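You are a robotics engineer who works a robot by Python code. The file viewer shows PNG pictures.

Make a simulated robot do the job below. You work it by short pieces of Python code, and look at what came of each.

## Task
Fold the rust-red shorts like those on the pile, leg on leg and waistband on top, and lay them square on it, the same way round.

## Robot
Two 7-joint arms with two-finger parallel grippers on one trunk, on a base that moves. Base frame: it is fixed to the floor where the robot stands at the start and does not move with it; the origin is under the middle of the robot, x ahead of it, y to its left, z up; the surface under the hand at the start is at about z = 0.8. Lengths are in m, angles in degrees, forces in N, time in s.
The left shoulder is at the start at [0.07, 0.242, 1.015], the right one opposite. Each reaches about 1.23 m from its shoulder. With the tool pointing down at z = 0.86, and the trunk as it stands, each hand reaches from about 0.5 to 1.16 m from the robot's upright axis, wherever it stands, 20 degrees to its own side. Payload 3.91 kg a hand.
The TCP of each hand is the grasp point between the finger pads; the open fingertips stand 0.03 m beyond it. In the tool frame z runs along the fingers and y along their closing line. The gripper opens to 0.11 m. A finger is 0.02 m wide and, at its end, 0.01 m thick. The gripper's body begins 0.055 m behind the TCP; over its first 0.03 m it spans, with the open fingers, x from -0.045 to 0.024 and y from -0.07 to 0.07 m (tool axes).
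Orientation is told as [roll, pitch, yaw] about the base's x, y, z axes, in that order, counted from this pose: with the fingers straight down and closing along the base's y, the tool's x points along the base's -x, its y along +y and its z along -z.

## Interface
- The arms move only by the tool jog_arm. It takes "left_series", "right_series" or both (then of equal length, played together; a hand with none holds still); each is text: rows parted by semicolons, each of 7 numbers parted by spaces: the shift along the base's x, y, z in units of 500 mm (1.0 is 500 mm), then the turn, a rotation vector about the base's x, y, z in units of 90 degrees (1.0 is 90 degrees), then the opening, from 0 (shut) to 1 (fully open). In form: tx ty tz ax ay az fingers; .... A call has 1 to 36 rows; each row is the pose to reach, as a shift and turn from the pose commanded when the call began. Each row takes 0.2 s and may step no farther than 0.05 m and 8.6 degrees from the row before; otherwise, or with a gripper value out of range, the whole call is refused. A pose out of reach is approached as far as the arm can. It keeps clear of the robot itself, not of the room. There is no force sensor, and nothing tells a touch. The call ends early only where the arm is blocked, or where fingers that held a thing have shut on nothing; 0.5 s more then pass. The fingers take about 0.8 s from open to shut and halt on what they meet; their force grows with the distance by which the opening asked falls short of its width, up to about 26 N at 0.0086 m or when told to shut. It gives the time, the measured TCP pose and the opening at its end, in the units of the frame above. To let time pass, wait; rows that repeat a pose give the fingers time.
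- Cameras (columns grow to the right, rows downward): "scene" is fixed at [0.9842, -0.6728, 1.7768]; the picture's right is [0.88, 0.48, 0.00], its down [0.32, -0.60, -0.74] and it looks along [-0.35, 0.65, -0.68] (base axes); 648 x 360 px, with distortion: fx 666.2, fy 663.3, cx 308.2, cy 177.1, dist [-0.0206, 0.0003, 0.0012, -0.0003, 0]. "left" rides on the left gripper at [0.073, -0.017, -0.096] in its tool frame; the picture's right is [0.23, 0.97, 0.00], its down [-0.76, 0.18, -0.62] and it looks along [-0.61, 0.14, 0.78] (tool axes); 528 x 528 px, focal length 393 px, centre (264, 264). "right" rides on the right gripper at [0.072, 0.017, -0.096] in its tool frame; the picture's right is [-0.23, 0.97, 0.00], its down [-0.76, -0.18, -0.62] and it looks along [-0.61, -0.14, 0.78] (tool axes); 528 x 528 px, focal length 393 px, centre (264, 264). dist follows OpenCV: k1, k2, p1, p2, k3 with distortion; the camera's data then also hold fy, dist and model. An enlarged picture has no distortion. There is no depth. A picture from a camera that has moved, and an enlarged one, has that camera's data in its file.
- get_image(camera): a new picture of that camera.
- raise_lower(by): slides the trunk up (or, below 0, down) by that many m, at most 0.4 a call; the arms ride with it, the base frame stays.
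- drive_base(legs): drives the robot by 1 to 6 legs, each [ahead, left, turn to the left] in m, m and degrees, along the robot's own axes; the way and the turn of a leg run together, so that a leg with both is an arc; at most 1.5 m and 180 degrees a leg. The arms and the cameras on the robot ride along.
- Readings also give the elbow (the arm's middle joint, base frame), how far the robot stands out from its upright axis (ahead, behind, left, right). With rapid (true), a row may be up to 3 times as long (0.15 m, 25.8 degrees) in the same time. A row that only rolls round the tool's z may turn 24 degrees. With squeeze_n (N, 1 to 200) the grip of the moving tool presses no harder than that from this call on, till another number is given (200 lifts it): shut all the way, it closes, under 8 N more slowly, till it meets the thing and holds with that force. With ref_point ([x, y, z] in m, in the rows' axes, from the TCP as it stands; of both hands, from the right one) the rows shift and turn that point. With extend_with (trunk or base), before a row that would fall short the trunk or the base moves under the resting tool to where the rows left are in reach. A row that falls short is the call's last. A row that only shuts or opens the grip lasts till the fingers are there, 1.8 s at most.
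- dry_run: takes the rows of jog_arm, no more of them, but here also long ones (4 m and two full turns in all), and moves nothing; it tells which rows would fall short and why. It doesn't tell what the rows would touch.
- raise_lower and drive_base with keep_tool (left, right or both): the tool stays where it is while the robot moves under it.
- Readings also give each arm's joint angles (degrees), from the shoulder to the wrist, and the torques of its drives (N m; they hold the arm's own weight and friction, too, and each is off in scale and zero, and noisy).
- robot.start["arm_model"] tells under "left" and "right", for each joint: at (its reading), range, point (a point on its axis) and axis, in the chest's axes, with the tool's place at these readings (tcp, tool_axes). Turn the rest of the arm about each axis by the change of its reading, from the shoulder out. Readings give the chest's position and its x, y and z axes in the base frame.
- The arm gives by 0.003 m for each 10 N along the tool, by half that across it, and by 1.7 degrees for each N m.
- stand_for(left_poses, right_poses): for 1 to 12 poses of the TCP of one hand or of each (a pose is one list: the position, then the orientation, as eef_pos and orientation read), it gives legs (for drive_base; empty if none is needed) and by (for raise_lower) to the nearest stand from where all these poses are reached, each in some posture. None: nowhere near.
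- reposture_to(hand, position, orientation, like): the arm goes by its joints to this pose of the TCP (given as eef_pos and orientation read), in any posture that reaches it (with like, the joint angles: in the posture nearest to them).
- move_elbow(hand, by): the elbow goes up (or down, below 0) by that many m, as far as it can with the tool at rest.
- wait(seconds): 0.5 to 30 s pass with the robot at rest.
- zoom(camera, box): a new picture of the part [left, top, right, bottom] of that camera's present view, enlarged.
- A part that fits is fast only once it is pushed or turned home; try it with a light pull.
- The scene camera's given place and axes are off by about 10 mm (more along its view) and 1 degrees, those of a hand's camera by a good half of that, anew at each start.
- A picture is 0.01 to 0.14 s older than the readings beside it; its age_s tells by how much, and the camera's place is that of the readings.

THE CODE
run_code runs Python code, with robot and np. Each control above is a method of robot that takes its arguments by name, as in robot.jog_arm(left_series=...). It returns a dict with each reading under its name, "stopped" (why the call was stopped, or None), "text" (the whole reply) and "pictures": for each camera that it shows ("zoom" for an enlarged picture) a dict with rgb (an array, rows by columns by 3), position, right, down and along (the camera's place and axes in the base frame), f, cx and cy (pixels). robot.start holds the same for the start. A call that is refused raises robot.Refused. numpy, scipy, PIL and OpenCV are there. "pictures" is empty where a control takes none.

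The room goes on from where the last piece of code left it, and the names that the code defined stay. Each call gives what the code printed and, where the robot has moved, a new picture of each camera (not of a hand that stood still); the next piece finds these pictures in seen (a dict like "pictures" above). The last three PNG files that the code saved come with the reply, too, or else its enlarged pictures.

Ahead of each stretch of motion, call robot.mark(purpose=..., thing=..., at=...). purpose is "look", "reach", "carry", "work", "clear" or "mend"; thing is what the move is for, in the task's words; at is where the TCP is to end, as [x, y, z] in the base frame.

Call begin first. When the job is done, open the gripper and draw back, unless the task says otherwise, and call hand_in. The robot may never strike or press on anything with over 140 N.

Request:
begin()

```text
The code runs in /workdir/runs/start0.
time_s: 0.0
left_eef_pos: [0.5685, 0.298, 1.1245]
left_orientation: [0.0, 0.1, 0.1]
left_finger_gap: 0.1098
left_joint angles: [139.5, 60.8, -111.0, 120.9, 121.1, -97.9, 58.0]
left_joint torques: [28.01, -17.31, 14.26, -6.78, 0.41, 0.09, -0.13]
left_elbow: [0.271, 0.698, 1.23]
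right_eef_pos: [0.6538, -0.2827, 1.0984]
right_orientation: [0.0, 0.0, 0.0]
right_finger_gap: 0.1098
right_joint angles: [126.3, 56.2, -103.0, 112.6, -65.3, 98.3, -124.0]
right_joint torques: [32.21, -22.19, 14.74, -6.6, 0.13, 0.53, -0.1]
right_elbow: [0.342, -0.672, 1.205]
trunk travel left (down, up): [-0.46, 0.48]
robot x, y, heading: [-0.0029, 0.0006, 0.1]
stands out: [0.71, 0.27, 0.79, 0.76]
chest position: [0.0076, 0.0002, 1.0145]
chest axes: [[1.0, 0.0, -0.0075], [0.0, 1.0, -0.0002], [0.0075, 0.0002, 1.0]]
at 0 s; pictures: scene, right, left
```

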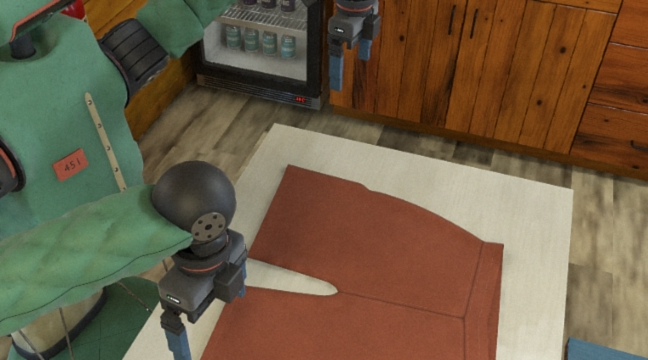

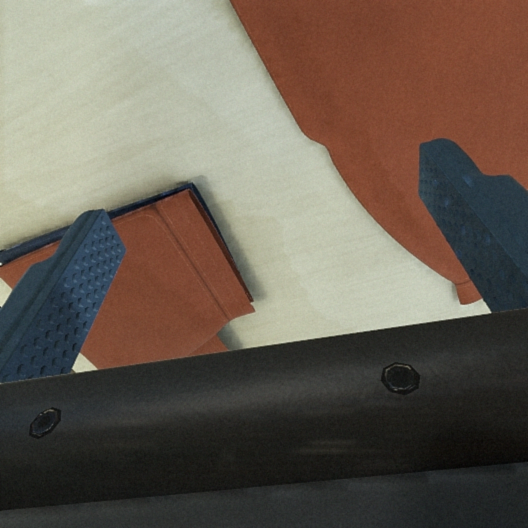

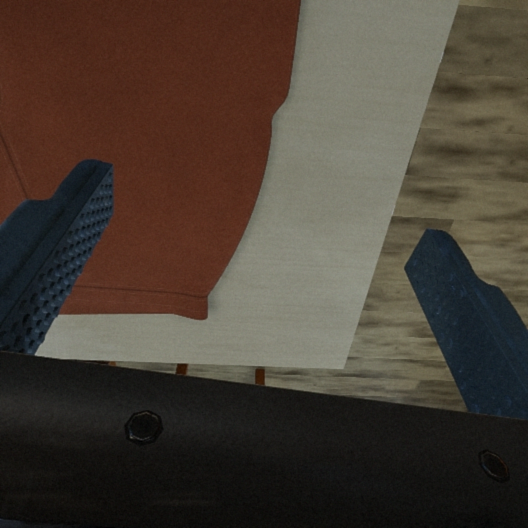

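```python
from PIL import Image
import cv2, json
print(robot.start.keys())
for k,p in robot.start['pictures'].items():
    print(k,{a:(b if a!='rgb' else b.shape) for a,b in p.items()})
    Image.fromarray(p['rgb']).resize((p['rgb'].shape[1]*2,p['rgb'].shape[0]*2),Image.LANCZOS).save(f'{k}0.png')
print(robot.start['arm_model'])
print([m for m in dir(robot) if not m.startswith('_')])
```

```text
dict_keys(['stopped', 'text', 'time_s', 'left_eef_pos', 'left_orientation', 'left_finger_gap', 'left_joint angles', 'left_joint torques', 'left_elbow', 'right_eef_pos', 'right_orientation', 'right_finger_gap', 'right_joint angles', 'right_joint torques', 'right_elbow', 'trunk travel left (down, up)', 'robot x, y, heading', 'stands out', 'chest position', 'chest axes', 'pictures', 'arm_model'])
scene {'position': array([ 0.9842, -0.6728,  1.7768]), 'right': array([0.8796, 0.4757, 0.    ]), 'down': array([ 0.3225, -0.5962, -0.7352]), 'along': array([-0.3497,  0.6467, -0.6779]), 'f': 666.2, 'cx': 308.2, 'cy': 177.1, 'fy': 663.3, 'dist': array([-0.0206,  0.0003,  0.0012, -0.0003,  0.    ]), 'model': 'radial', 'age_s': 0.039, 'rgb': (360, 648, 3)}
right {'position': array([ 0.5826, -0.2647,  1.1944]), 'right': array([ 0.2257,  0.9742, -0.0017]), 'down': array([ 0.7616, -0.1754,  0.6239]), 'along': array([ 0.6075, -0.1421, -0.7814]), 'f': 393.1, 'cx': 264.0, 'cy': 264.0, 'age_s': 0.032, 'rgb': (528, 528, 3)}
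left {'position': array([0.4943, 0.2822, 1.2207]), 'right': array([-0.23  ,  0.9732, -0.0011]), 'down': array([0.7613, 0.1807, 0.6227]), 'along': array([ 0.6063,  0.1423, -0.7824]), 'f': 393.1, 'cx': 264.0, 'cy': 264.0, 'age_s': 0.048, 'rgb': (528, 528, 3)}
{'left': {'at': [139.46, 60.79, -111.01, 120.91, 121.14, -97.93, 57.97], 'range': [[-66.0, 170.0], [-23.0, 147.0], [-147.0, 147.0], [2.0, 144.0], [-164.0, 164.0], [-115.0, 115.0], [-172.0, 172.0]], 'point': [[0.0624, 0.1557, 0.0012], [0.0624, 0.2423, 0.0012], [0.1134, 0.3839, 0.0618], [0.2621, 0.6974, 0.2177], [0.3711, 0.5824, 0.2602], [0.549, 0.2975, 0.3092], [0.5497, 0.2975, 0.2542]], 'axis': [[0.0, -1.0, -0.0002], [-0.7648, -0.0001, 0.6443], [-0.3145, -0.8727, -0.3734], [0.5123, 0.1752, -0.8408], [-0.5241, 0.8393, -0.1445], [-0.8472, -0.5311, -0.0118], [-0.0135, -0.0007, 0.9999]], 'slides': [False, False, False, False, False, False, False], 'tcp': [0.5516, 0.2976, 0.1192], 'tool_axes': [[-0.9999, -0.0009, -0.0135], [-0.0009, 1.0, 0.0007], [0.0135, 0.0007, -0.9999]]}, 'right': {'at': [126.32, 56.16, -103.05, 112.62, -65.28, 98.28, -124.01], 'range': [[-66.0, 170.0], [-23.0, 147.0], [-147.0, 147.0], [2.0, 144.0], [-164.0, 164.0], [-115.0, 115.0], [-172.0, 172.0]], 'point': [[0.0624, -0.1561, 0.0012], [0.0624, -0.2427, 0.0012], [0.1348, -0.3775, 0.0552], [0.3327, -0.6718, 0.1925], [0.4473, -0.5615, 0.2325], [0.6346, -0.2831, 0.2841], [0.6354, -0.2831, 0.2292]], 'axis': [[0.0, -1.0, -0.0002], [0.5984, 0.0001, -0.8012], [0.4461, -0.8307, 0.333], [-0.4327, 0.1255, 0.8928], [0.5516, 0.8201, 0.152], [-0.8287, 0.5596, -0.0118], [0.0143, 0.0001, -0.9999]], 'slides': [False, False, False, False, False, False, False], 'tcp': [0.6373, -0.2831, 0.0942], 'tool_axes': [[-0.9999, 0.0003, -0.0143], [0.0003, 1.0, 0.0001], [0.0143, 0.0001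, -0.9999]]}}
['Refused', 'start']
at 0 s; pictures: scene0.png, right0.png, left0.png
```

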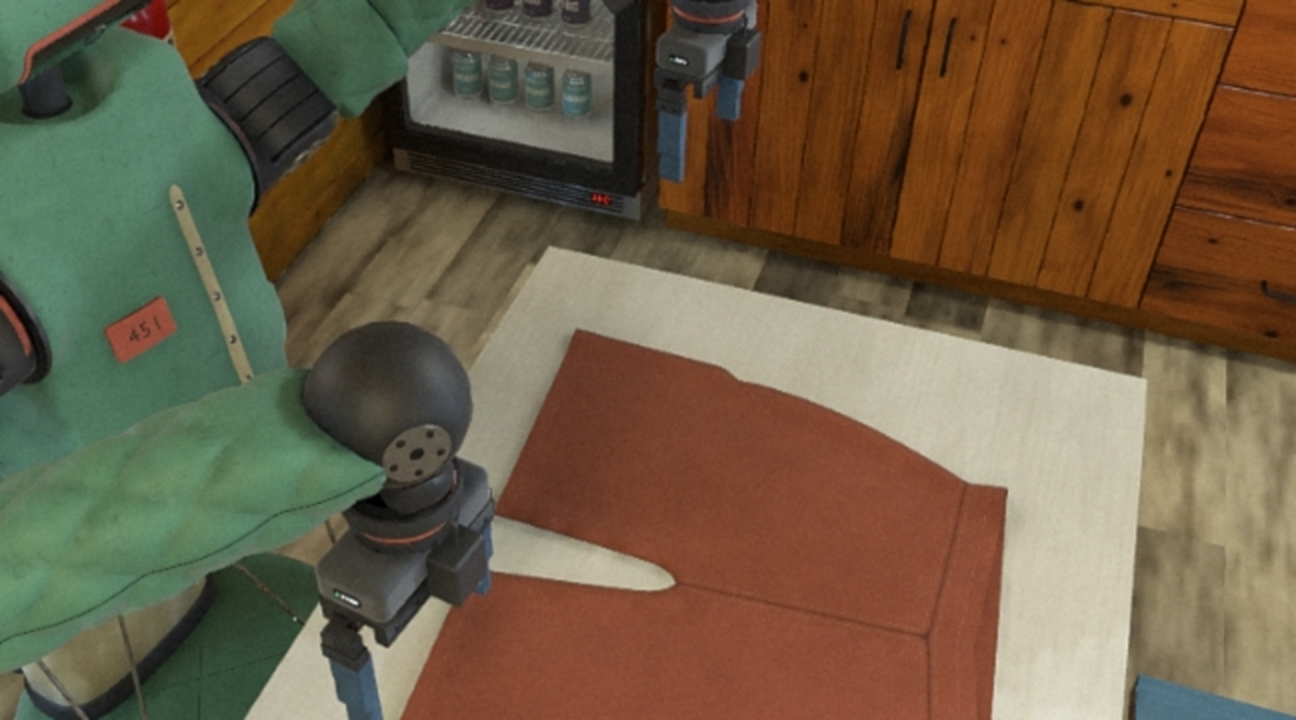

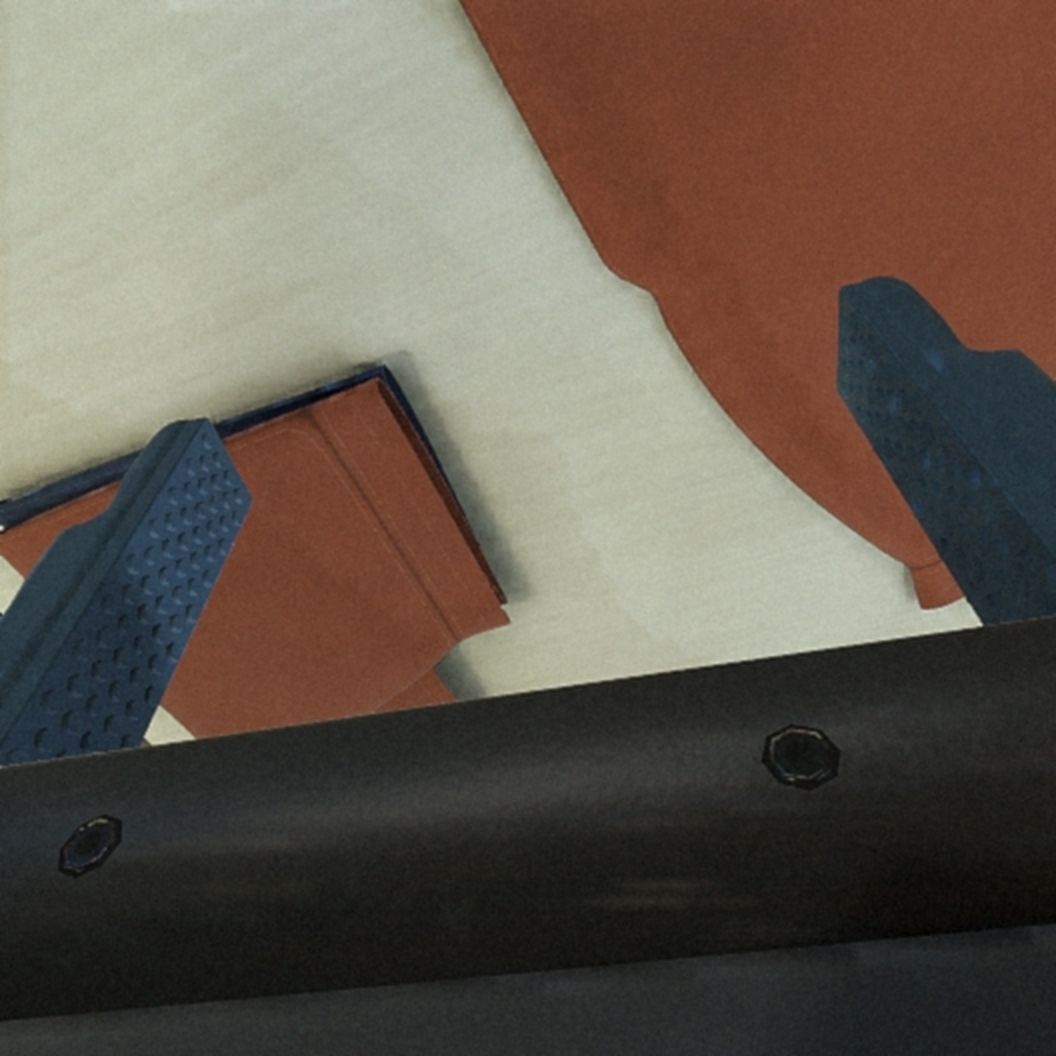

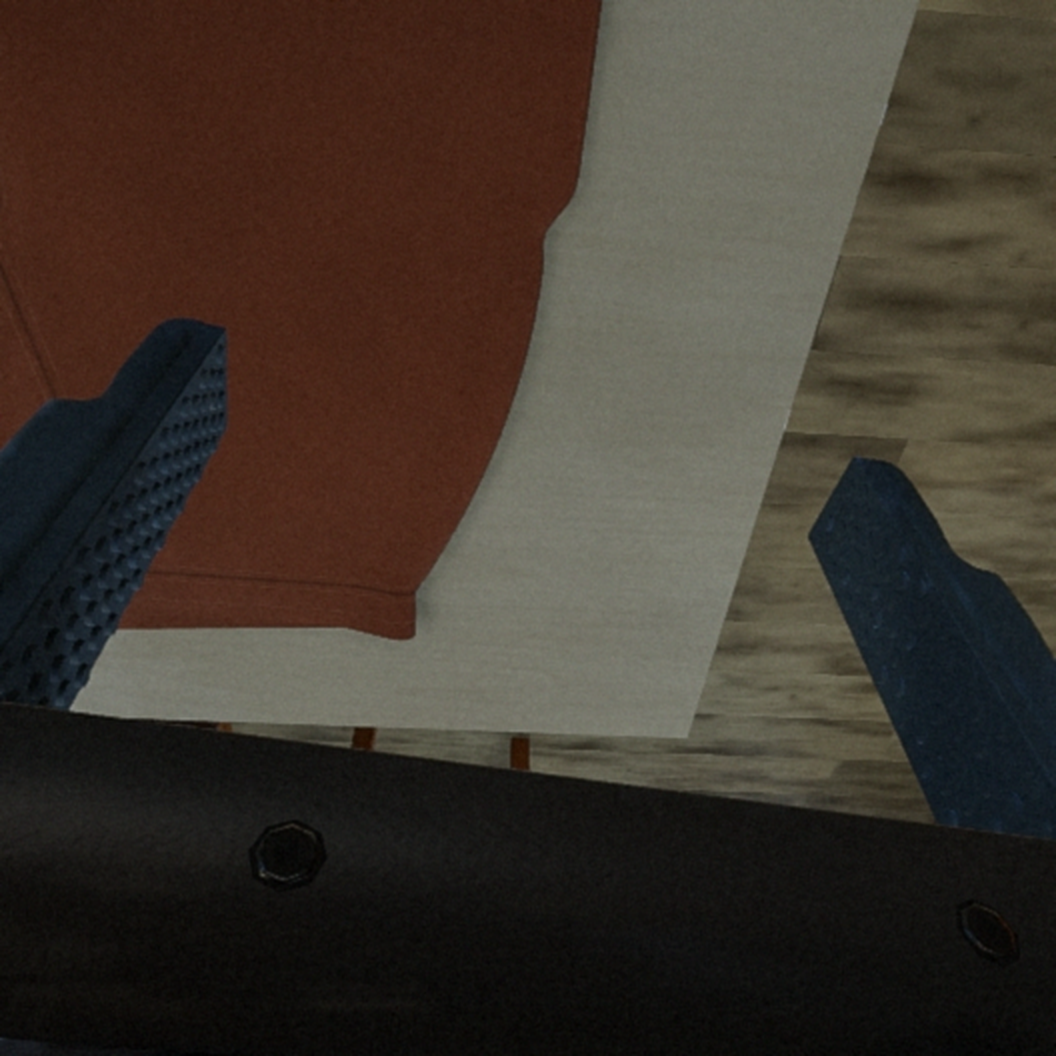

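```python
def ray(p,u,v):
    fx=p['f']; fy=p.get('fy',fx)
    if 'dist' in p and p['dist'] is not None:
        K=np.array([[fx,0,p['cx']],[0,fy,p['cy']],[0,0,1]])
        x,y=cv2.undistortPoints(np.array([[[u,v]]],float),K,np.array(p['dist'],float))[0,0]
    else:
        x=(u-p['cx'])/fx;y=(v-p['cy'])/fy
    d=x*np.array(p['right'])+y*np.array(p['down'])+np.array(p['along'])
    return np.array(p['position'],float),d/np.linalg.norm(d)
def onz(p,u,v,z):
    o,d=ray(p,u,v); return o+d*(z-o[2])/d[2]
def proj(p,P):
    P=np.asarray(P,float); q=P-np.array(p['position'])
    zc=q@np.array(p['along']); x=q@np.array(p['right'])/zc; y=q@np.array(p['down'])/zc
    fx=p['f']; fy=p.get('fy',fx)
    if 'dist' in p and p['dist'] is not None:
        k1,k2,p1,p2,k3=p['dist']; r2=x*x+y*y; k=1+k1*r2+k2*r2**2+k3*r2**3
        x,y=x*k+2*p1*x*y+p2*(r2+2*x*x), y*k+p1*(r2+2*y*y)+2*p2*x*y
    u=fx*x+p['cx']; v=fy*y+p['cy']
    u=np.where(zc>0.01,u,-1e4)
    return np.stack([u,v],-1)
def tri(obs):
    A=np.zeros((3,3));b=np.zeros(3);rs=[]
    for p,u,v in obs:
        o,d=ray(p,u,v);M=np.eye(3)-np.outer(d,d);A+=M;b+=M@o;rs.append((M,o))
    X=np.linalg.solve(A,b)
    return X.round(4),[round(float(np.linalg.norm(M@(X-o))),4) for M,o in rs]
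def ortho(p,z,xr=(0.3,1.25),yr=(-0.75,0.55),s=1000,grid=True):
    # image: up=+x, left=+y
    xs=np.arange(xr[1],xr[0],-1/s); ys=np.arange(yr[1],yr[0],-1/s)
    X,Y=np.meshgrid(xs,ys,indexing='ij')
    uv=proj(p,np.stack([X,Y,np.full_like(X,z)],-1)).astype(np.float32)
    im=cv2.remap(p['rgb'],uv[...,0],uv[...,1],cv2.INTER_CUBIC)
    im=np.ascontiguousarray(im)
    if grid: im=drawgrid(im,xr,yr,s)
    return im
def drawgrid(im,xr,yr,s,step=0.1):
    ov=im.copy()
    for x in np.arange(np.ceil(xr[0]/step)*step,xr[1],step):
        r=int(round((xr[1]-x)*s)); cv2.line(ov,(0,r),(im.shape[1],r),(0,255,255),1); cv2.putText(im,f'{x:.2f}',(2,r-3),0,0.45,(255,255,0),1); cv2.putText(ov,f'{x:.2f}',(2,r-3),0,0.45,(255,255,0),1)
    for y in np.arange(np.ceil(yr[0]/step)*step,yr[1],step):
        c=int(round((yr[1]-y)*s)); cv2.line(ov,(c,0),(c,im.shape[0]),(0,255,255),1); cv2.putText(im,f'{y:.2f}',(c+2,12),0,0.45,(255,255,0),1); cv2.putText(ov,f'{y:.2f}',(c+2,12),0,0.45,(255,255,0),1)
    return cv2.addWeighted(im,0.65,ov,0.35,0)
S0=robot.start['pictures']
print('waist L corner',tri([(S0['scene'],503.5,244.5),(S0['left'],207,318.5)]))
print('table corner',tri([(S0['scene'],572.5,189.5),(S0['left'],344.5,368.5)]))
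print('notch',tri([(S0['scene'],369,189.5),(S0['left'],272.5,119)]))
print('band seam',tri([(S0['scene'],483.5,242),(S0['left'],208,296)]))
for k in S0: Image.fromarray(ortho(S0[k],0.8)).save(f'o_{k}.png')
```

```text
waist L corner (array([0.9174, 0.2856, 0.8059]), [0.0186, 0.0186])
table corner (array([0.9992, 0.5312, 0.7925]), [0.0198, 0.0198])
notch (array([0.6178, 0.3134, 0.7869]), [0.0165, 0.0165])
band seam (array([0.8804, 0.2808, 0.7972]), [0.0185, 0.0185])
at 0 s; pictures: o_scene.png, o_right.png, o_left.png
```

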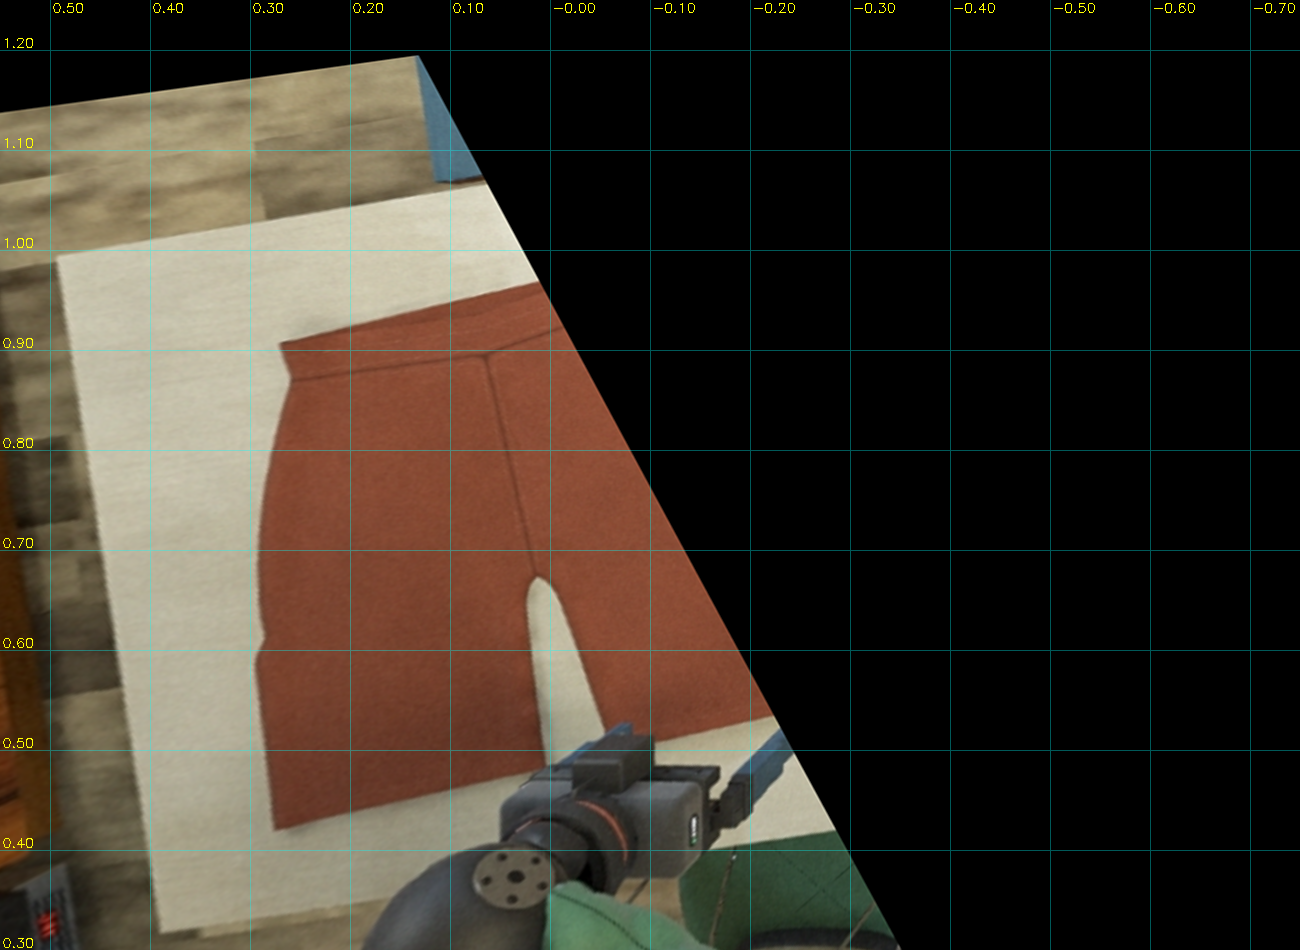

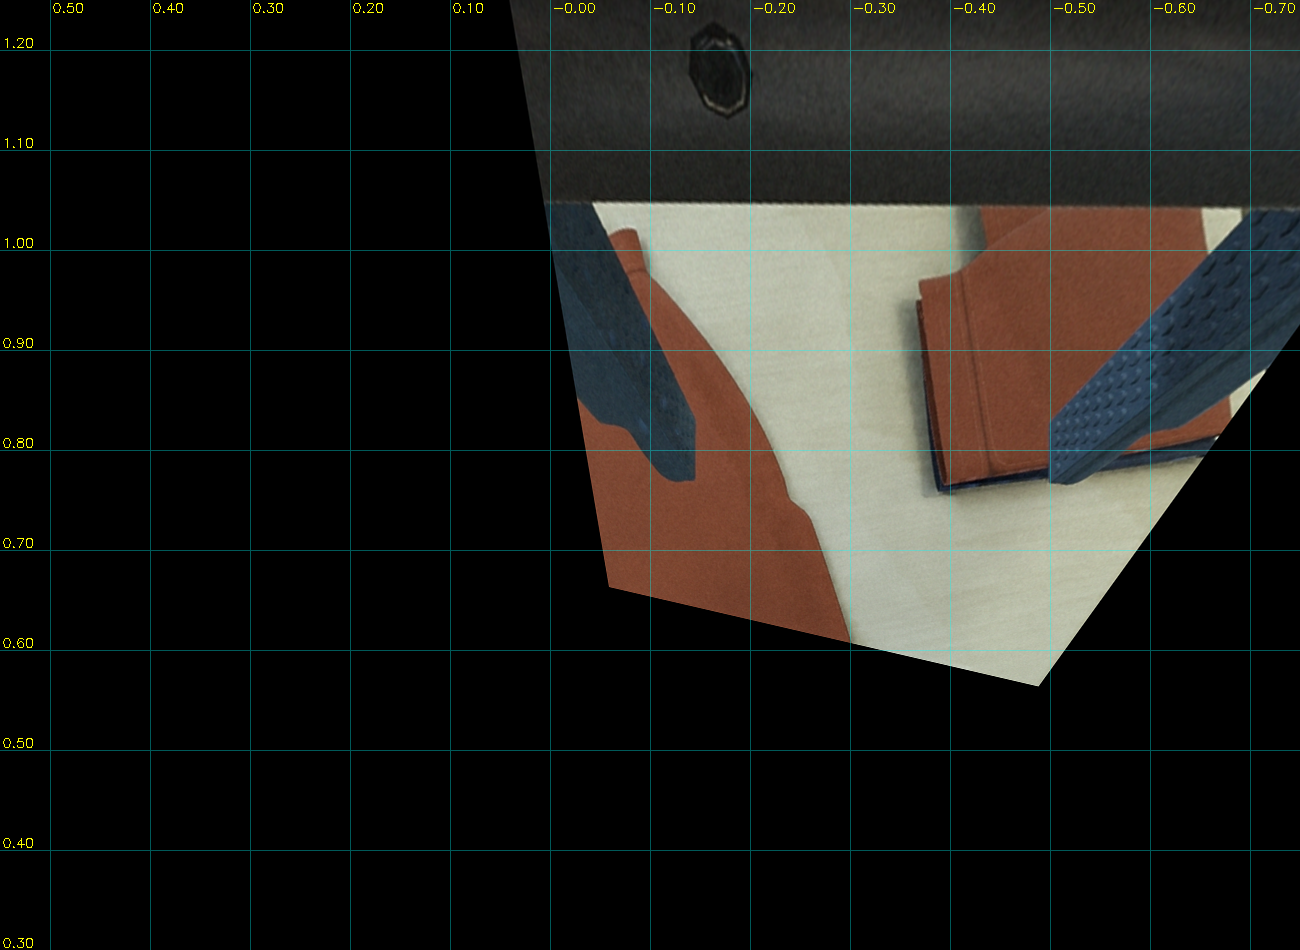

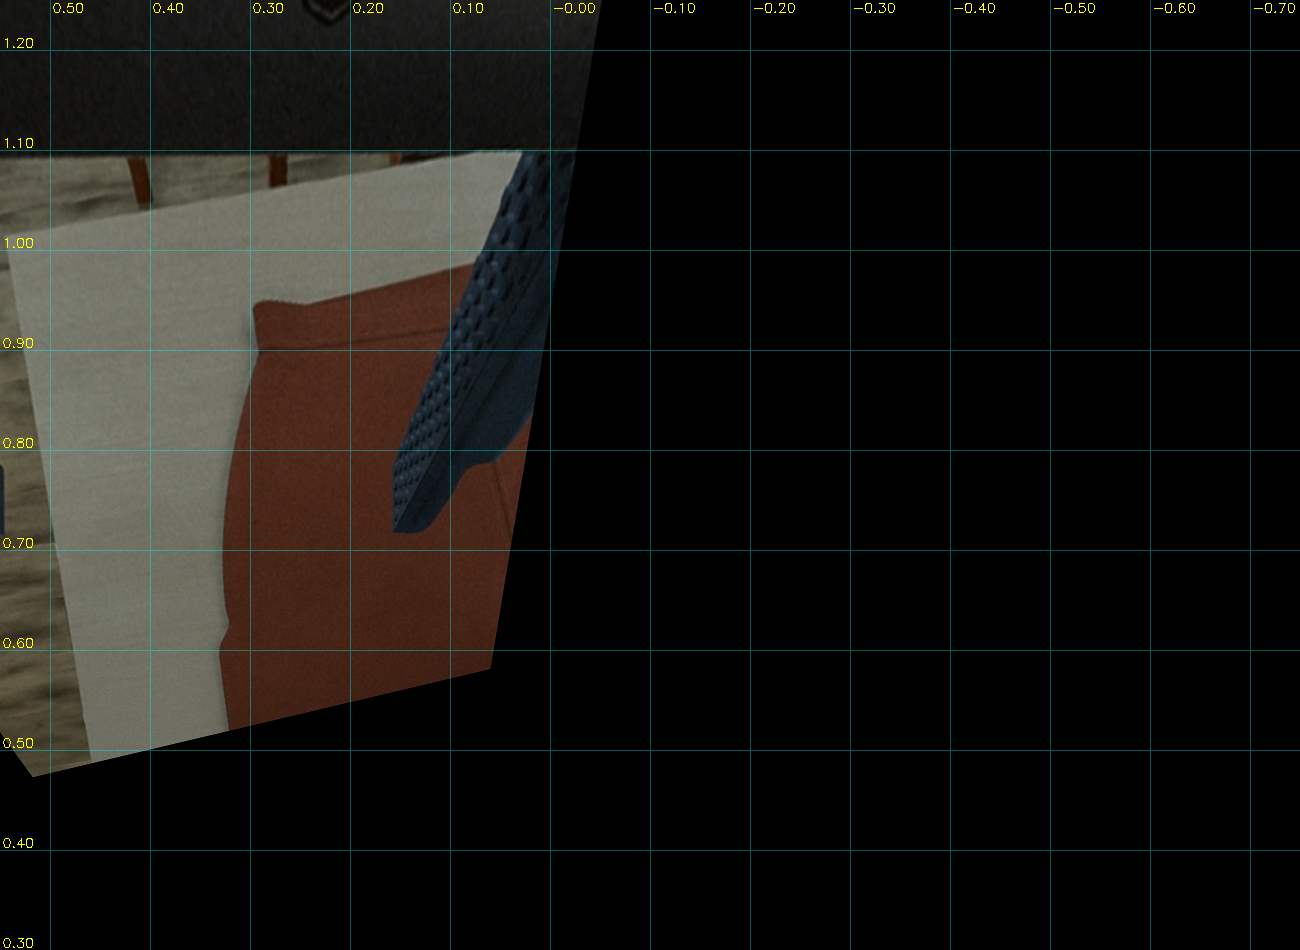

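```python
z1=robot.zoom(camera='right',box=[0,150,280,430])
z2=robot.zoom(camera='right',box=[160,170,290,360])
z3=robot.zoom(camera='scene',box=[230,140,530,360])
for n,z in (('z1',z1),('z2',z2),('z3',z3)):
    p=z['pictures']['zoom']; print({a:(b if a!='rgb' else b.shape) for a,b in p.items()})
    Image.fromarray(p['rgb']).save(n+'.png')
```

```text
{'position': array([ 0.5826, -0.2647,  1.1944]), 'right': array([ 0.2257,  0.9742, -0.0017]), 'down': array([ 0.7616, -0.1754,  0.6239]), 'along': array([ 0.6075, -0.1421, -0.7814]), 'f': 741.3, 'cx': 497.8, 'cy': 215.0, 'age_s': 0.032, 'rgb': (528, 528, 3)}
{'position': array([ 0.5826, -0.2647,  1.1944]), 'right': array([ 0.2257,  0.9742, -0.0017]), 'down': array([ 0.7616, -0.1754,  0.6239]), 'along': array([ 0.6075, -0.1421, -0.7814]), 'f': 1092.4, 'cx': 372.4, 'cy': 261.2, 'age_s': 0.032, 'rgb': (528, 528, 3)}
{'position': array([ 0.9842, -0.6728,  1.7768]), 'right': array([0.8796, 0.4757, 0.    ]), 'down': array([ 0.3225, -0.5962, -0.7352]), 'along': array([-0.3497,  0.6467, -0.6779]), 'f': 1080.0, 'cx': 206.9, 'cy': 60.6, 'age_s': 0.039, 'rgb': (359, 648, 3)}
at 0 s; pictures: z1.png, z2.png, z3.png
```

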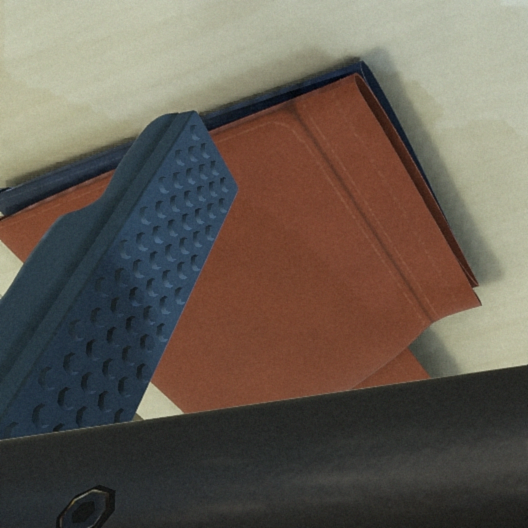

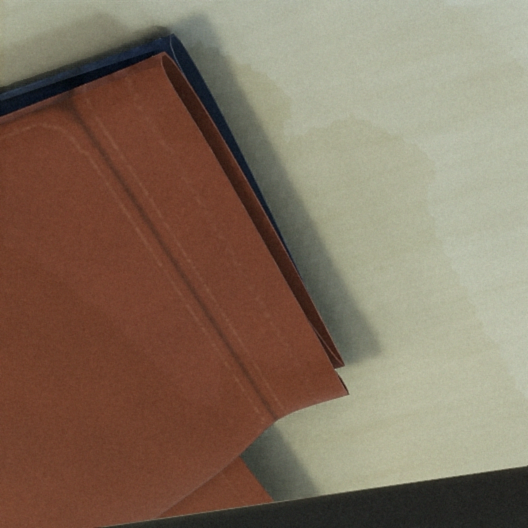

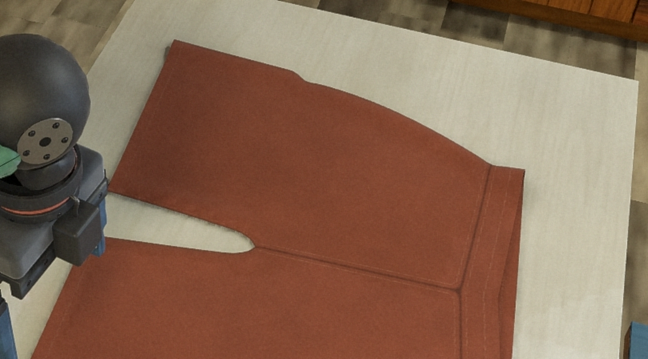

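```python
Z={}
def zoom(cam,box,name):
    p=robot.zoom(camera=cam,box=box)['pictures']['zoom']; Z[name]=p
    Image.fromarray(p['rgb']).save(name+'.png'); return p
zoom('scene',[290,10,434,100],'za')
zoom('scene',[130,250,310,360],'zb')
zoom('scene',[255,115,399,205],'zc')
for k in ('za','zb','zc'): print(k,Z[k]['rgb'].shape,Z[k]['f'],Z[k]['cx'],Z[k]['cy'])
for h,k in (('left','za'),('right','zb')):
    T=np.array(robot.start[h+'_eef_pos'])
    for sy in (-1,1):
        print(h,sy,[proj(Z[k],T+[sx*0.01,sy*yy,-0.03]).round(1).tolist() for sx in(-1,1) for yy in (0.055,0.065)])
```

```text
za (359, 648, 3) 2633.3 110.6 665.5
zb (359, 648, 3) 2160.9 610.6 -237.7
zc (359, 648, 3) 2645.7 249.1 247.8
left -1 [[244.5, 268.1], [234.8, 279.0], [284.0, 279.9], [274.4, 291.0]]
left 1 [[345.1, 154.8], [353.7, 145.1], [382.9, 165.4], [391.4, 155.6]]
right -1 [[239.8, 321.7], [224.2, 342.1], [283.6, 343.8], [268.2, 364.5]]
right 1 [[397.0, 117.1], [410.1, 100.1], [438.5, 135.8], [451.4, 118.5]]
at 0 s; pictures: za.png, zb.png, zc.png
```

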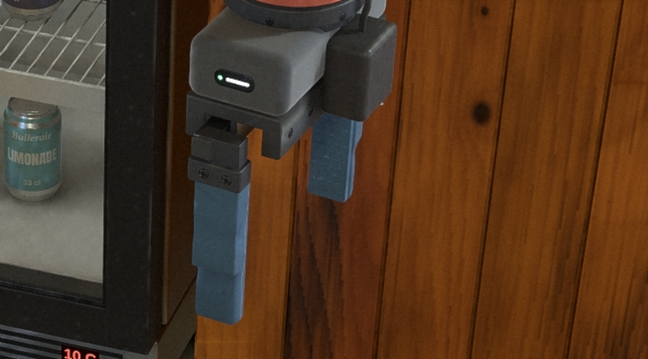

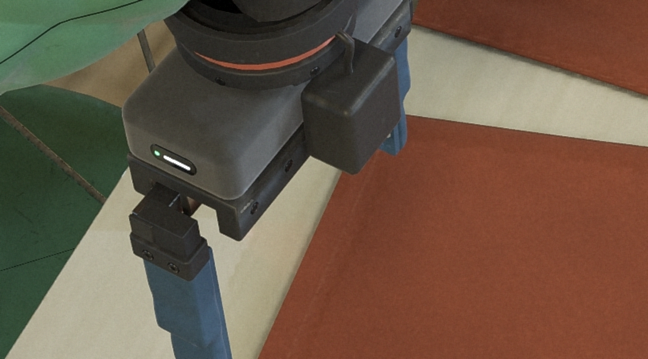

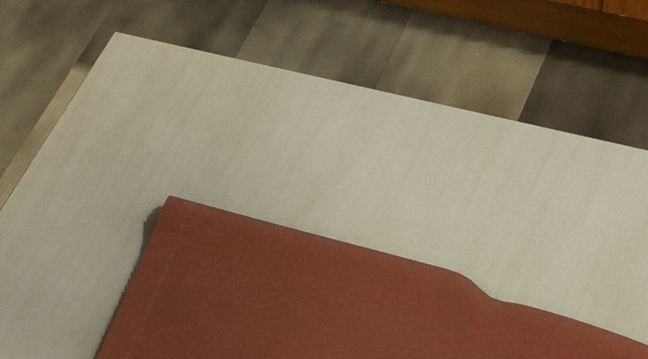

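```python
from scipy.spatial.transform import Rotation as Rot
from scipy.optimize import least_squares
def corr(p,d):
    # d: rotvec (cam axes), shift (cam axes)
    R=np.stack([p['right'],p['down'],p['along']],1).astype(float)
    U,_,Vt=np.linalg.svd(R);R=U@Vt
    R2=R@Rot.from_rotvec(d[:3]).as_matrix()
    q=dict(p);q['right'],q['down'],q['along']=R2[:,0],R2[:,1],R2[:,2];q['position']=np.array(p['position'])+R@d[3:6]
    return q
TL=np.array(robot.start['left_eef_pos']);TR=np.array(robot.start['right_eef_pos'])
known=[('scene',Z['za'],TL+[-0.01,-0.065,-0.03],(196,317)),('scene',Z['za'],TL+[0.01,-0.065,-0.03],(236,326)),
       ('scene',Z['za'],TL+[-0.01,0.055,-0.03],(308,194)),('scene',Z['za'],TL+[0.01,0.055,-0.03],(345,203)),
       ('scene',Z['zb'],TR+[0.01,0.055,-0.03],(395,157))]
# name:(height over table, sigma), observations
pts={'tabFL':((0,0.0003),[('scene',S0['scene'],(572.5,189.3)),('left',S0['left'],(344.3,368.3))]),
     'notchL':((0.008,0.004),[('scene',S0['scene'],(369,189.5)),('left',S0['left'],(272.5,119))]),
     'bandL':((0.012,0.006),[('scene',S0['scene'],(483.5,242)),('left',S0['left'],(208,296))]),
     'waistL':((0.015,0.008),[('scene',S0['scene'],(503.5,244.5)),('left',S0['left'],(207,318.5))])}
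def BA(known,pts,verbose=True,zprior=(0.8,0.02),extra=None):
    names=list(pts); cams=['scene','left','right']
    def unpack(x): return {c:x[6*i:6*i+6] for i,c in enumerate(cams)},x[18],{n:x[19+3*i:22+3*i] for i,n in enumerate(names)}
    def res(x):
        D,zt,P=unpack(x);r=[]
        r+=list(D['scene']/np.array([.012,.012,.012,.007,.007,.015]))
        for c in cams[1:]: r+=list(D[c]/np.array([.007,.007,.007,.004,.004,.006]))
        r.append((zt-zprior[0])/zprior[1])
        for c,p,X,uv in known:
            dist=np.linalg.norm(X-p['position'])
            r+=list((proj(corr(p,D[c]),X)-uv)/(p['f']*0.0015/dist))
        for n in names:
            (h,s),obs=pts[n]
            if h is not None: r.append((P[n][2]-zt-h)/s)
            for c,p,uv in obs: r+=list((proj(corr(p,D[c]),P[n])-uv)/(p['f']*(0.0015 if c=='scene' else 0.003)))
        if extra: r+=extra(D,zt,P)
        return np.array(r)
    x0=np.zeros(19+3*len(names));x0[18]=0.8
    for i,n in enumerate(names):
        c,p,uv=pts[n][1][0];x0[19+3*i:22+3*i]=onz(p,*uv,0.8)
    s=least_squares(res,x0,x_scale=0.01)
    D,zt,P=unpack(s.x); cov=np.linalg.inv(s.jac.T@s.jac)
    if verbose:
        print('cost',round(2*s.cost,1),'n',len(s.fun)-len(s.x),'zt',round(zt,4),'+-',round(cov[18,18]**.5,4))
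        for c in cams: print(c,np.degrees(D[c][:3]).round(2),(D[c][3:]*1000).round(1))
        for n in names: print(n,P[n].round(4),[(proj(corr(p,D[c]),P[n])-uv).round(1).tolist() for c,p,uv in pts[n][1]])
    return D,zt,P
D,zt,P=BA(known,pts)
sc=corr(S0['scene'],D['scene'])
for n,uv in dict(hemLo=(288.3,164.8),crotch=(338.5,291.5),bandC=(464.5,317.5),tabNL=(274.5,123.5)).items(): print(n,onz(sc,*uv,zt+(0 if n[0]=='t' else 0.006)).round(3))
ims=[ortho(corr(S0[k],D[k]),zt+0.005,grid=False) for k in ('scene','left','right')]
m=np.maximum(ims[0],np.maximum(ims[1]//1,ims[2]))
w=sum((i.sum(2)>0).astype(float) for i in ims)[...,None]
m=(sum(i.astype(float) for i in ims)/np.maximum(w,1)).astype(np.uint8)
Image.fromarray(drawgrid(m,(0.3,1.25),(-0.75,0.55),1000)).save('m.png')
```

```text
cost 6.6 n 18 zt 0.7961 +- 0.0054
scene [ 0.63  0.65 -0.71] [ 5.6 -1.2 -7.4]
left [ 0.23 -0.05 -0.02] [-1.3 -2.5 -1.2]
right [-0.  0.  0.] [ 0. -0.  0.]
tabFL [1.0103 0.5455 0.7961] [[-0.1, 0.4], [0.3, 0.1]]
notchL [0.6223 0.3192 0.8031] [[0.1, -0.2], [-0.1, -0.0]]
bandL [0.8865 0.2895 0.8052] [[0.1, -0.3], [-0.2, -0.1]]
waistL [0.9242 0.2945 0.8129] [[0.2, -0.1], [-0.1, -0.2]]
hemLo [0.43  0.305 0.802]
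crotch [0.688 0.039 0.802]
bandC [0.912 0.096 0.802]
tabNL [0.322 0.427 0.796]
at 0 s; pictures: m.png
```

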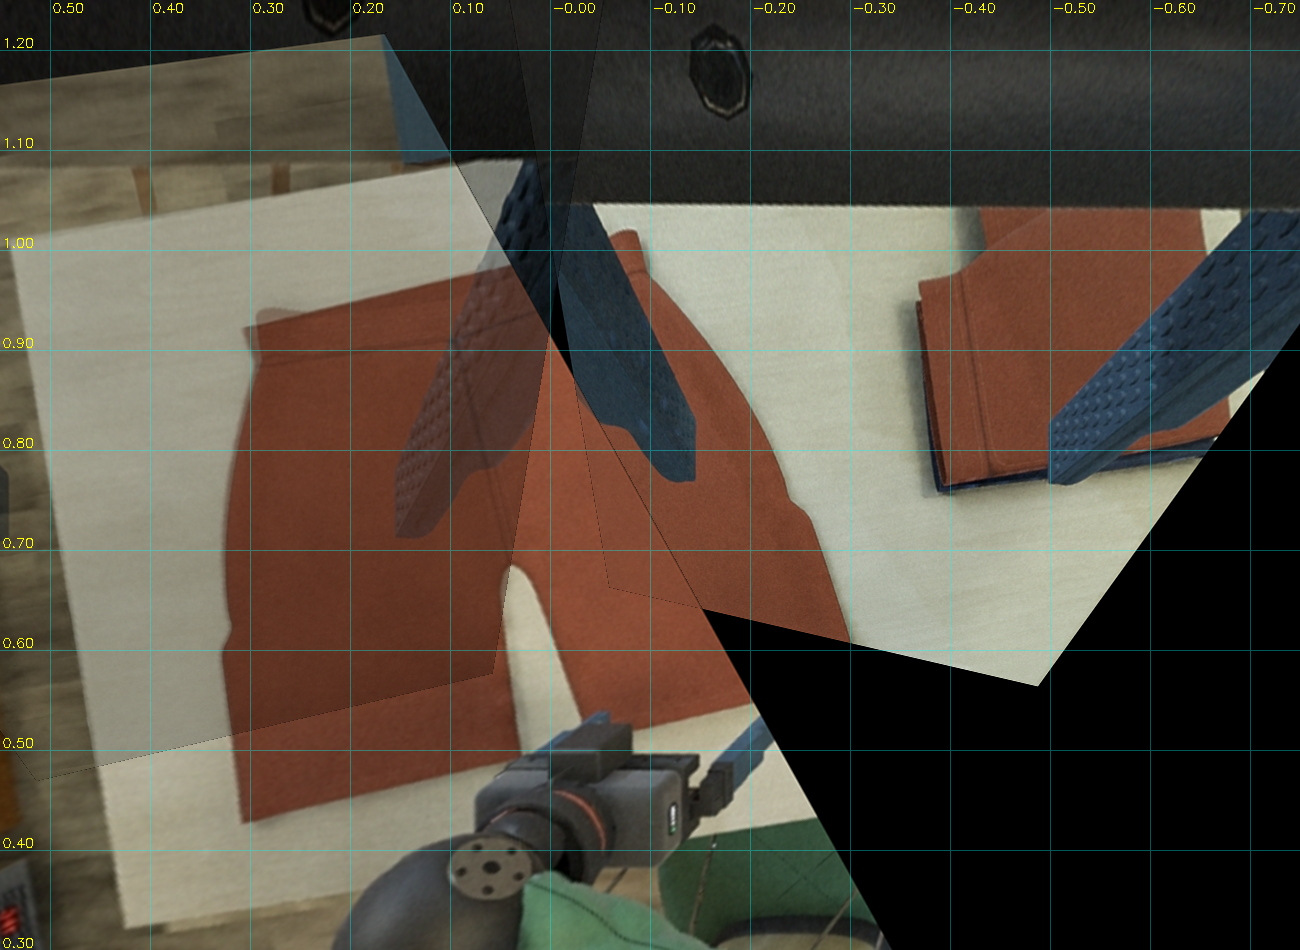

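```python
def rpy(r,p,y): return Rot.from_euler('xyz',[r,p,y],degrees=True)
CMD={h:dict(p=np.array(robot.start[h+'_eef_pos'],float),R=rpy(*robot.start[h+'_orientation']),g=1.0) for h in('left','right')}
def rows_of(h,poses):
    c=CMD[h];out=[]
    for p,R,g in poses:
        d=(np.array(p)-c['p'])/0.5; rv=(R*c['R'].inv()).as_rotvec(degrees=True)/90
        out.append(' '.join(f'{v:.5f}' for v in list(d)+list(rv)+[min(1,max(0,g))]))
    return '; '.join(out)
def steps(h,poses):
    pp=[CMD[h]['p']]+[np.array(a[0]) for a in poses];RR=[CMD[h]['R']]+[a[1] for a in poses]
    return round(max(np.linalg.norm(b-a) for a,b in zip(pp,pp[1:])),4),round(max(np.degrees((b*a.inv()).magnitude()) for a,b in zip(RR,RR[1:])),1)
LOG=[]
def show(r):
    print('stopped',r['stopped'],'t',r['time_s'],'base',r.get('robot x, y, heading'),'chest',r.get('chest position'))
    for h in('left','right'):
        if h+'_eef_pos' in r: print(h,r[h+'_eef_pos'],r[h+'_orientation'],'gap',r[h+'_finger_gap'],'err',((np.array(r[h+'_eef_pos'])-CMD[h]['p'])*1000).round(1),'\n   q',r[h+'_joint angles'],'tq',r[h+'_joint torques'],'elb',r[h+'_elbow'])
def play(left=None,right=None,**kw):
    a={}
    for h,ps in(('left',left),('right',right)):
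        if ps: a[h+'_series']=rows_of(h,ps)
    r=robot.jog_arm(**a,**kw)
    for h,ps in(('left',left),('right',right)):
        if ps: CMD[h]=dict(p=np.array(ps[-1][0],float),R=ps[-1][1],g=ps[-1][2])
    LOG.append(r);show(r)
    if r['stopped']: print(r['text'])
    return r
def dry(left=None,right=None):
    a={}
    for h,ps in(('left',left),('right',right)):
        if ps: a[h+'_series']=rows_of(h,ps); print(h,len(ps),steps(h,ps))
    r=robot.dry_run(**a);print(r['text']);return r
def ease(t,k=0.6): return (1-k)*t+k*(0.5-0.5*np.cos(np.pi*t))
def bez(ctrl,t):
    c=[np.array(a,float) for a in ctrl]
    while len(c)>1: c=[a*(1-t)+b*t for a,b in zip(c,c[1:])]
    return c[0]
def path(start,ctrl,R1,g1,n,k=0.6):
    p0,R0,g0=start
    tt=np.linspace(0,1,200);C=np.array([bez([p0]+list(ctrl),t) for t in tt]);L=np.r_[0,np.cumsum(np.linalg.norm(np.diff(C,axis=0),axis=1))]
    rv=(R1*R0.inv()).as_rotvec();out=[]
    for i in range(1,n+1):
        s=ease(i/n,k);t=np.interp(s*L[-1],L,tt) if L[-1]>1e-6 else s
        out.append((bez([p0]+list(ctrl),t),Rot.from_rotvec(rv*s)*R0,g0+(g1-g0)*s))
    return out
def cur(h): return (CMD[h]['p'],CMD[h]['R'],CMD[h]['g'])
TH=13.7; O=np.array([0.688,0.039,0])
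def uv(u,v,z):
    a=np.radians(TH); return O+u*np.array([np.cos(a),np.sin(a),0])+v*np.array([-np.sin(a),np.cos(a),0])+[0,0,z]
def touv(P):
    a=np.radians(TH); d=np.asarray(P)-O; return np.array([d@[np.cos(a),np.sin(a),0],d@[-np.sin(a),np.cos(a),0],d[2]]).round(4)
def Rs(roll,pitch=0,yaw=0): return rpy(0,0,TH)*rpy(roll,pitch,yaw)
Lh=uv(0.268,0.165,0.90);Rh=uv(-0.165,0.292,0.90)
pl=path(cur('left'),[[0.85,0.28,1.08],Lh],Rs(0),0.5,18)
pr=path(cur('right'),[[0.52,0.15,1.05],Rh],Rs(0),0.5,18)
dry(pl,pr)
def key(u,v,z,roll,pitch=0): return (uv(u,v,z),Rs(roll,pitch),0)
for roll,pitch in((30,0),(30,-12),(20,0)):
    print(roll,pitch)
    dry([pl[-1],key(.268,.14,.83,0),key(.268,0,.96,roll/2,pitch/2),key(.268,-.15,.83,roll,pitch)],[pr[-1],key(-.165,.27,.83,0),key(-.165,0,1.08,roll/2),key(-.165,-.28,.83,roll)])
print(Rs(30).apply([0,0,-1]),Rs(0,-12).apply([0,0,-1]))
```

```text
left 18 (np.float64(0.0321), np.float64(1.0))
right 18 (np.float64(0.0477), np.float64(1.0))
every row is in reach
30 0
left 4 (np.float64(0.4096), np.float64(15.0))
right 4 (np.float64(0.631), np.float64(15.0))
every row is in reach
30 -12
left 4 (np.float64(0.4096), np.float64(16.1))
right 4 (np.float64(0.631), np.float64(15.0))
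every row is in reach
20 0
left 4 (np.float64(0.4096), np.float64(13.6))
right 4 (np.float64(0.631), np.float64(13.7))
every row is in reach
[-0.11841907  0.48577456 -0.8660254 ] [ 0.20199642  0.04924142 -0.9781476 ]
at 0 s; pictures: scene
```

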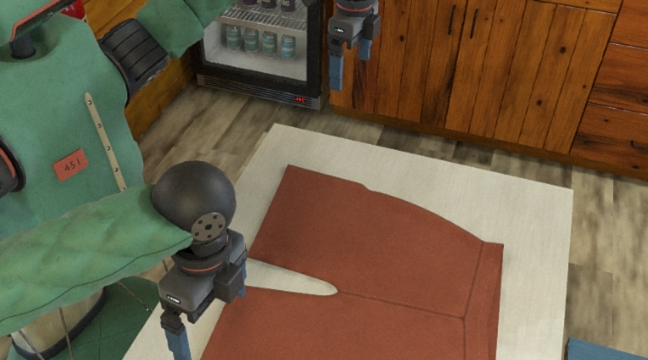

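```python
robot.mark(purpose='reach',thing='left waist corner and left hem corner of the rust-red shorts',at=[float(a) for a in uv(0.268,0.165,0.827)])
r=play(pl,pr)
```

```text
stopped None t 4.8 base [-0.0029, 0.0006, 0.1] chest [0.0103, 0.0036, 1.0136]
left [0.9082, 0.263, 0.901] [-0.1, 0.2, 13.4] gap 0.0551 err [-1.1  0.2  1. ] 
   q [113.3, 37.1, -118.0, 82.3, 110.0, -79.6, 52.3] tq [50.69, -5.46, 17.16, -3.95, 0.36, 0.08, -0.18] elb [0.491, 0.542, 1.177]
right [0.4581, 0.2833, 0.9007] [0.0, 0.1, 13.4] gap 0.0551 err [-0.4 -0.3  0.7] 
   q [116.8, -2.3, -100.8, 111.2, -68.5, 70.4, -86.1] tq [37.14, 3.65, 15.2, -7.79, 0.3, 0.65, -0.08] elb [0.554, -0.185, 1.251]
at 5 s; pictures: scene, right, left
```

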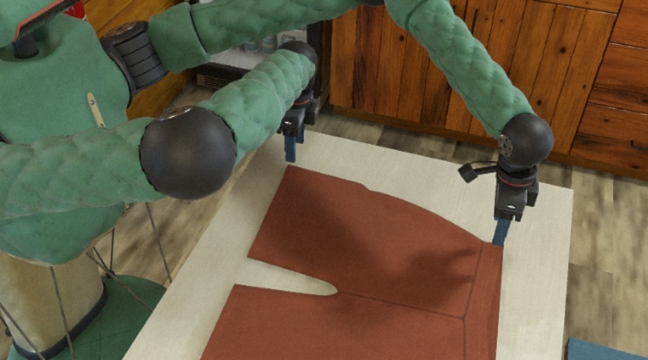

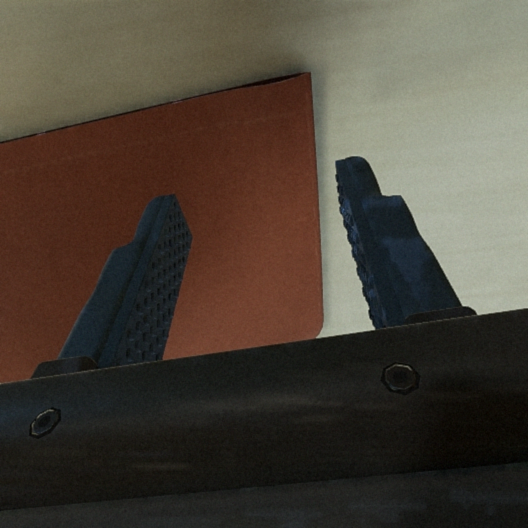

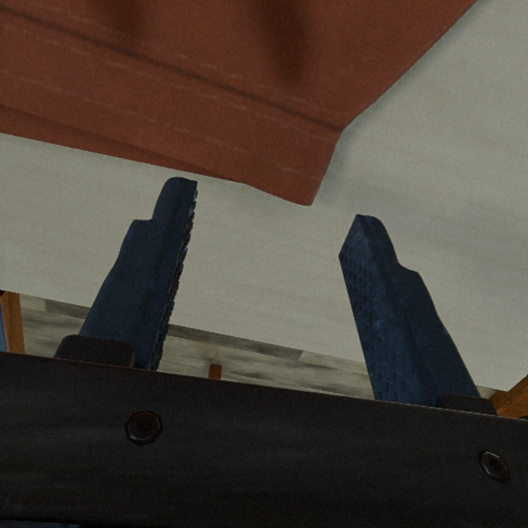

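```python
S1=dict(seen)
zoom('left',[230,90,380,240],'l1');zoom('right',[230,30,380,180],'r1');zoom('scene',[220,150,400,310],'s1')
for k in('l1','r1','s1'):print(k,Z[k]['f'],Z[k]['cx'],Z[k]['cy'],Z[k]['rgb'].shape)
```

```text
l1 1383.7 119.7 612.5 (528, 528, 3)
r1 1383.7 119.7 823.7 (528, 528, 3)
s1 1488.4 319.8 60.9 (359, 648, 3)
at 5 s; pictures: l1.png, r1.png, s1.png
```

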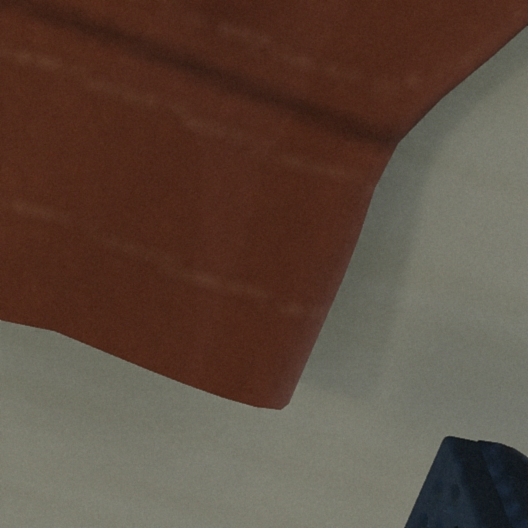

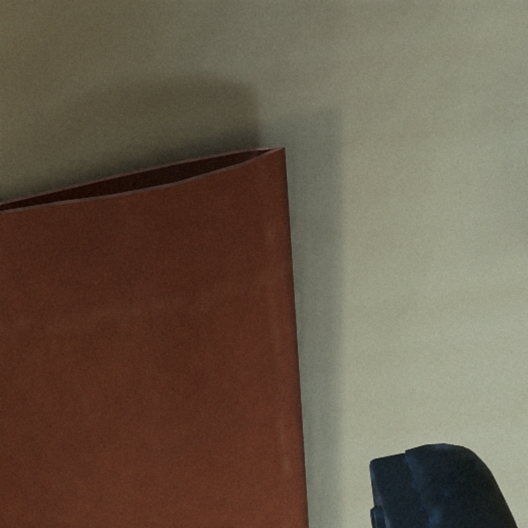

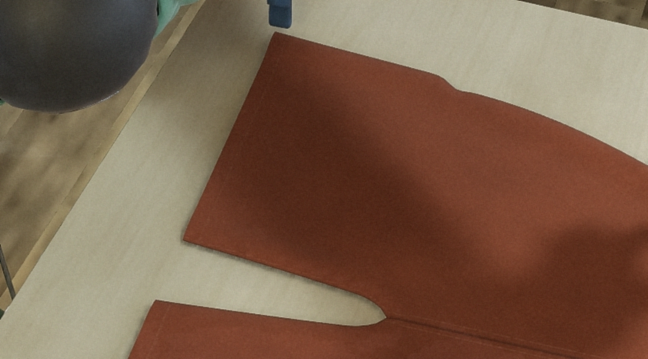

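```python
R0=np.diag([-1.,1,-1])
def toolpt(r,h,q): return np.array(r[h+'_eef_pos'])+rpy(*r[h+'_orientation']).apply(R0@np.array(q))
r1=LOG[-1]
fk=[]
for rr,S,obs in((robot.start,S0,dict(left=((112,163),(428,229)),right=((105,210),(420,144)))),(r1,S1,dict(left=((196,181),(357,214)),right=((175,195),(335.5,160.5))))):
    for h in obs:
        g=rr[h+'_finger_gap']/2
        for sy,o in zip((-1,1),obs[h]):
            X=toolpt(rr,h,[0.009,sy*g,0.03]); fk.append((h,S[h],X,o)); print(h,proj(S[h],X).round(1),o)
pts['bandL'][1].append(('left',Z['l1'],(399,143)))
pts['waistL'][1].append(('left',Z['l1'],(286,407)))
pts['hemLo']=((0.007,0.004),[('scene',Z['zc'],(168,196)),('right',Z['r1'],(285,148))])
pts['notchL2']=((0.006,0.004),[('scene',Z['zc'],(462,272)),('right',S1['right'],(323,330))])
known2=known+[('scene',Z['s1'],toolpt(r1,'right',[0.0,-0.0375,0.03]),(279,27))]
D,zt,P=BA(known2+fk,pts)
sc=corr(Z['s1'],D['scene'])
for n,q in dict(hemLi=(183,239.5),hemRi=(155,300),crotch=(386,318)).items(): print(n,onz(sc,*q,zt+0.004).round(3),touv(onz(sc,*q,zt+0.004)))
for n in P: print(n,touv(P[n]))
rc=corr(S0['right'],D['right'])
for n,q,h in (('waistR',(461,303.5),0.017),('bandR',(454,282),0.01),('notchR',(327,146),0.007),('edge',(229,0),0.005)): print(n,touv(onz(rc,*q,zt+h)))
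```

```text
left [107.2 157.4] (112, 163)
left [407.1 220.8] (428, 229)
right [111.8 214.5] (105, 210)
right [414.6 150.8] (420, 144)
left [187.5 173.5] (196, 181)
left [338.  205.4] (357, 214)
right [181.9 200. ] (175, 195)
right [333.6 168.1] (335.5, 160.5)
cost 14.7 n 44 zt 0.7978 +- 0.0026
scene [ 0.74  0.65 -0.66] [ 5.7  0.6 -4.5]
left [ 0.07  0.16 -0.06] [-5.  -3.7  6.8]
right [-0.07  0.08 -0.06] [0.4 0.8 4.7]
tabFL [1.0085 0.5422 0.7978] [[-0.4, 0.6], [0.4, 0.7]]
notchL [0.6243 0.317  0.8065] [[0.8, -0.1], [-0.2, -0.5]]
bandL [0.8851 0.2896 0.8063] [[0.1, -0.6], [0.2, -0.1], [-0.8, -0.2]]
waistL [0.9231 0.2942 0.8134] [[0.2, -0.2], [0.0, -0.1], [-0.1, -0.1]]
hemLo [0.4301 0.3051 0.8053] [[2.4, -0.4], [-0.3, -0.5]]
notchL2 [0.5997 0.3279 0.8038] [[-1.4, 1.5], [0.2, 0.2]]
hemLi [0.495 0.03  0.802] [-0.1901  0.0371  0.8018]
hemRi [ 0.51  -0.038  0.802] [-0.1913 -0.0322  0.8018]
crotch [0.686 0.039 0.802] [-1.700e-03  6.000e-04  8.018e-01]
tabFL [0.4306 0.413  0.7978]
notchL [0.0039 0.2852 0.8065]
bandL [0.2508 0.1968 0.8063]
waistL [0.2888 0.1923 0.8134]
hemLo [-0.1875  0.3196  0.8053]
notchL2 [-0.0174  0.3016  0.8038]
waistR [ 0.276  -0.2024  0.8148]
bandR [ 0.2401 -0.2027  0.8078]
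notchR [-0.0032 -0.2845  0.8048]
edge [-0.155  -0.3121  0.8028]
at 5 s; pictures: none, as the robot has not moved
```

```python
ZT=0.798
pl=path(cur('left'),[uv(0.265,0.167,0.829)],Rs(0),0.5,6,k=1)
pr=path(cur('right'),[uv(-0.163,0.291,0.829)],Rs(0),0.5,6,k=1)
r=play(pl,pr)
```

```text
stopped None t 6.5 base [-0.0029, 0.0006, 0.1] chest [0.0093, 0.0036, 1.0149]
left [0.9048, 0.264, 0.8326] [-0.3, 0.0, 13.4] gap 0.0547 err [-1.1 -0.   3.6] 
   q [109.3, 37.5, -119.1, 83.5, 107.3, -74.9, 53.4] tq [46.03, -4.36, 14.42, -2.16, 0.53, -0.06, -0.04] elb [0.5, 0.546, 1.147]
right [0.4599, 0.2833, 0.8321] [-0.2, 0.1, 13.4] gap 0.0547 err [-0.8  0.2  3.1] 
   q [113.4, -4.2, -105.8, 111.6, -73.6, 66.4, -84.2] tq [35.9, 0.49, 10.67, -4.75, 0.08, 0.59, -0.09] elb [0.567, -0.167, 1.22]
at 7 s; pictures: scene, right, left
```

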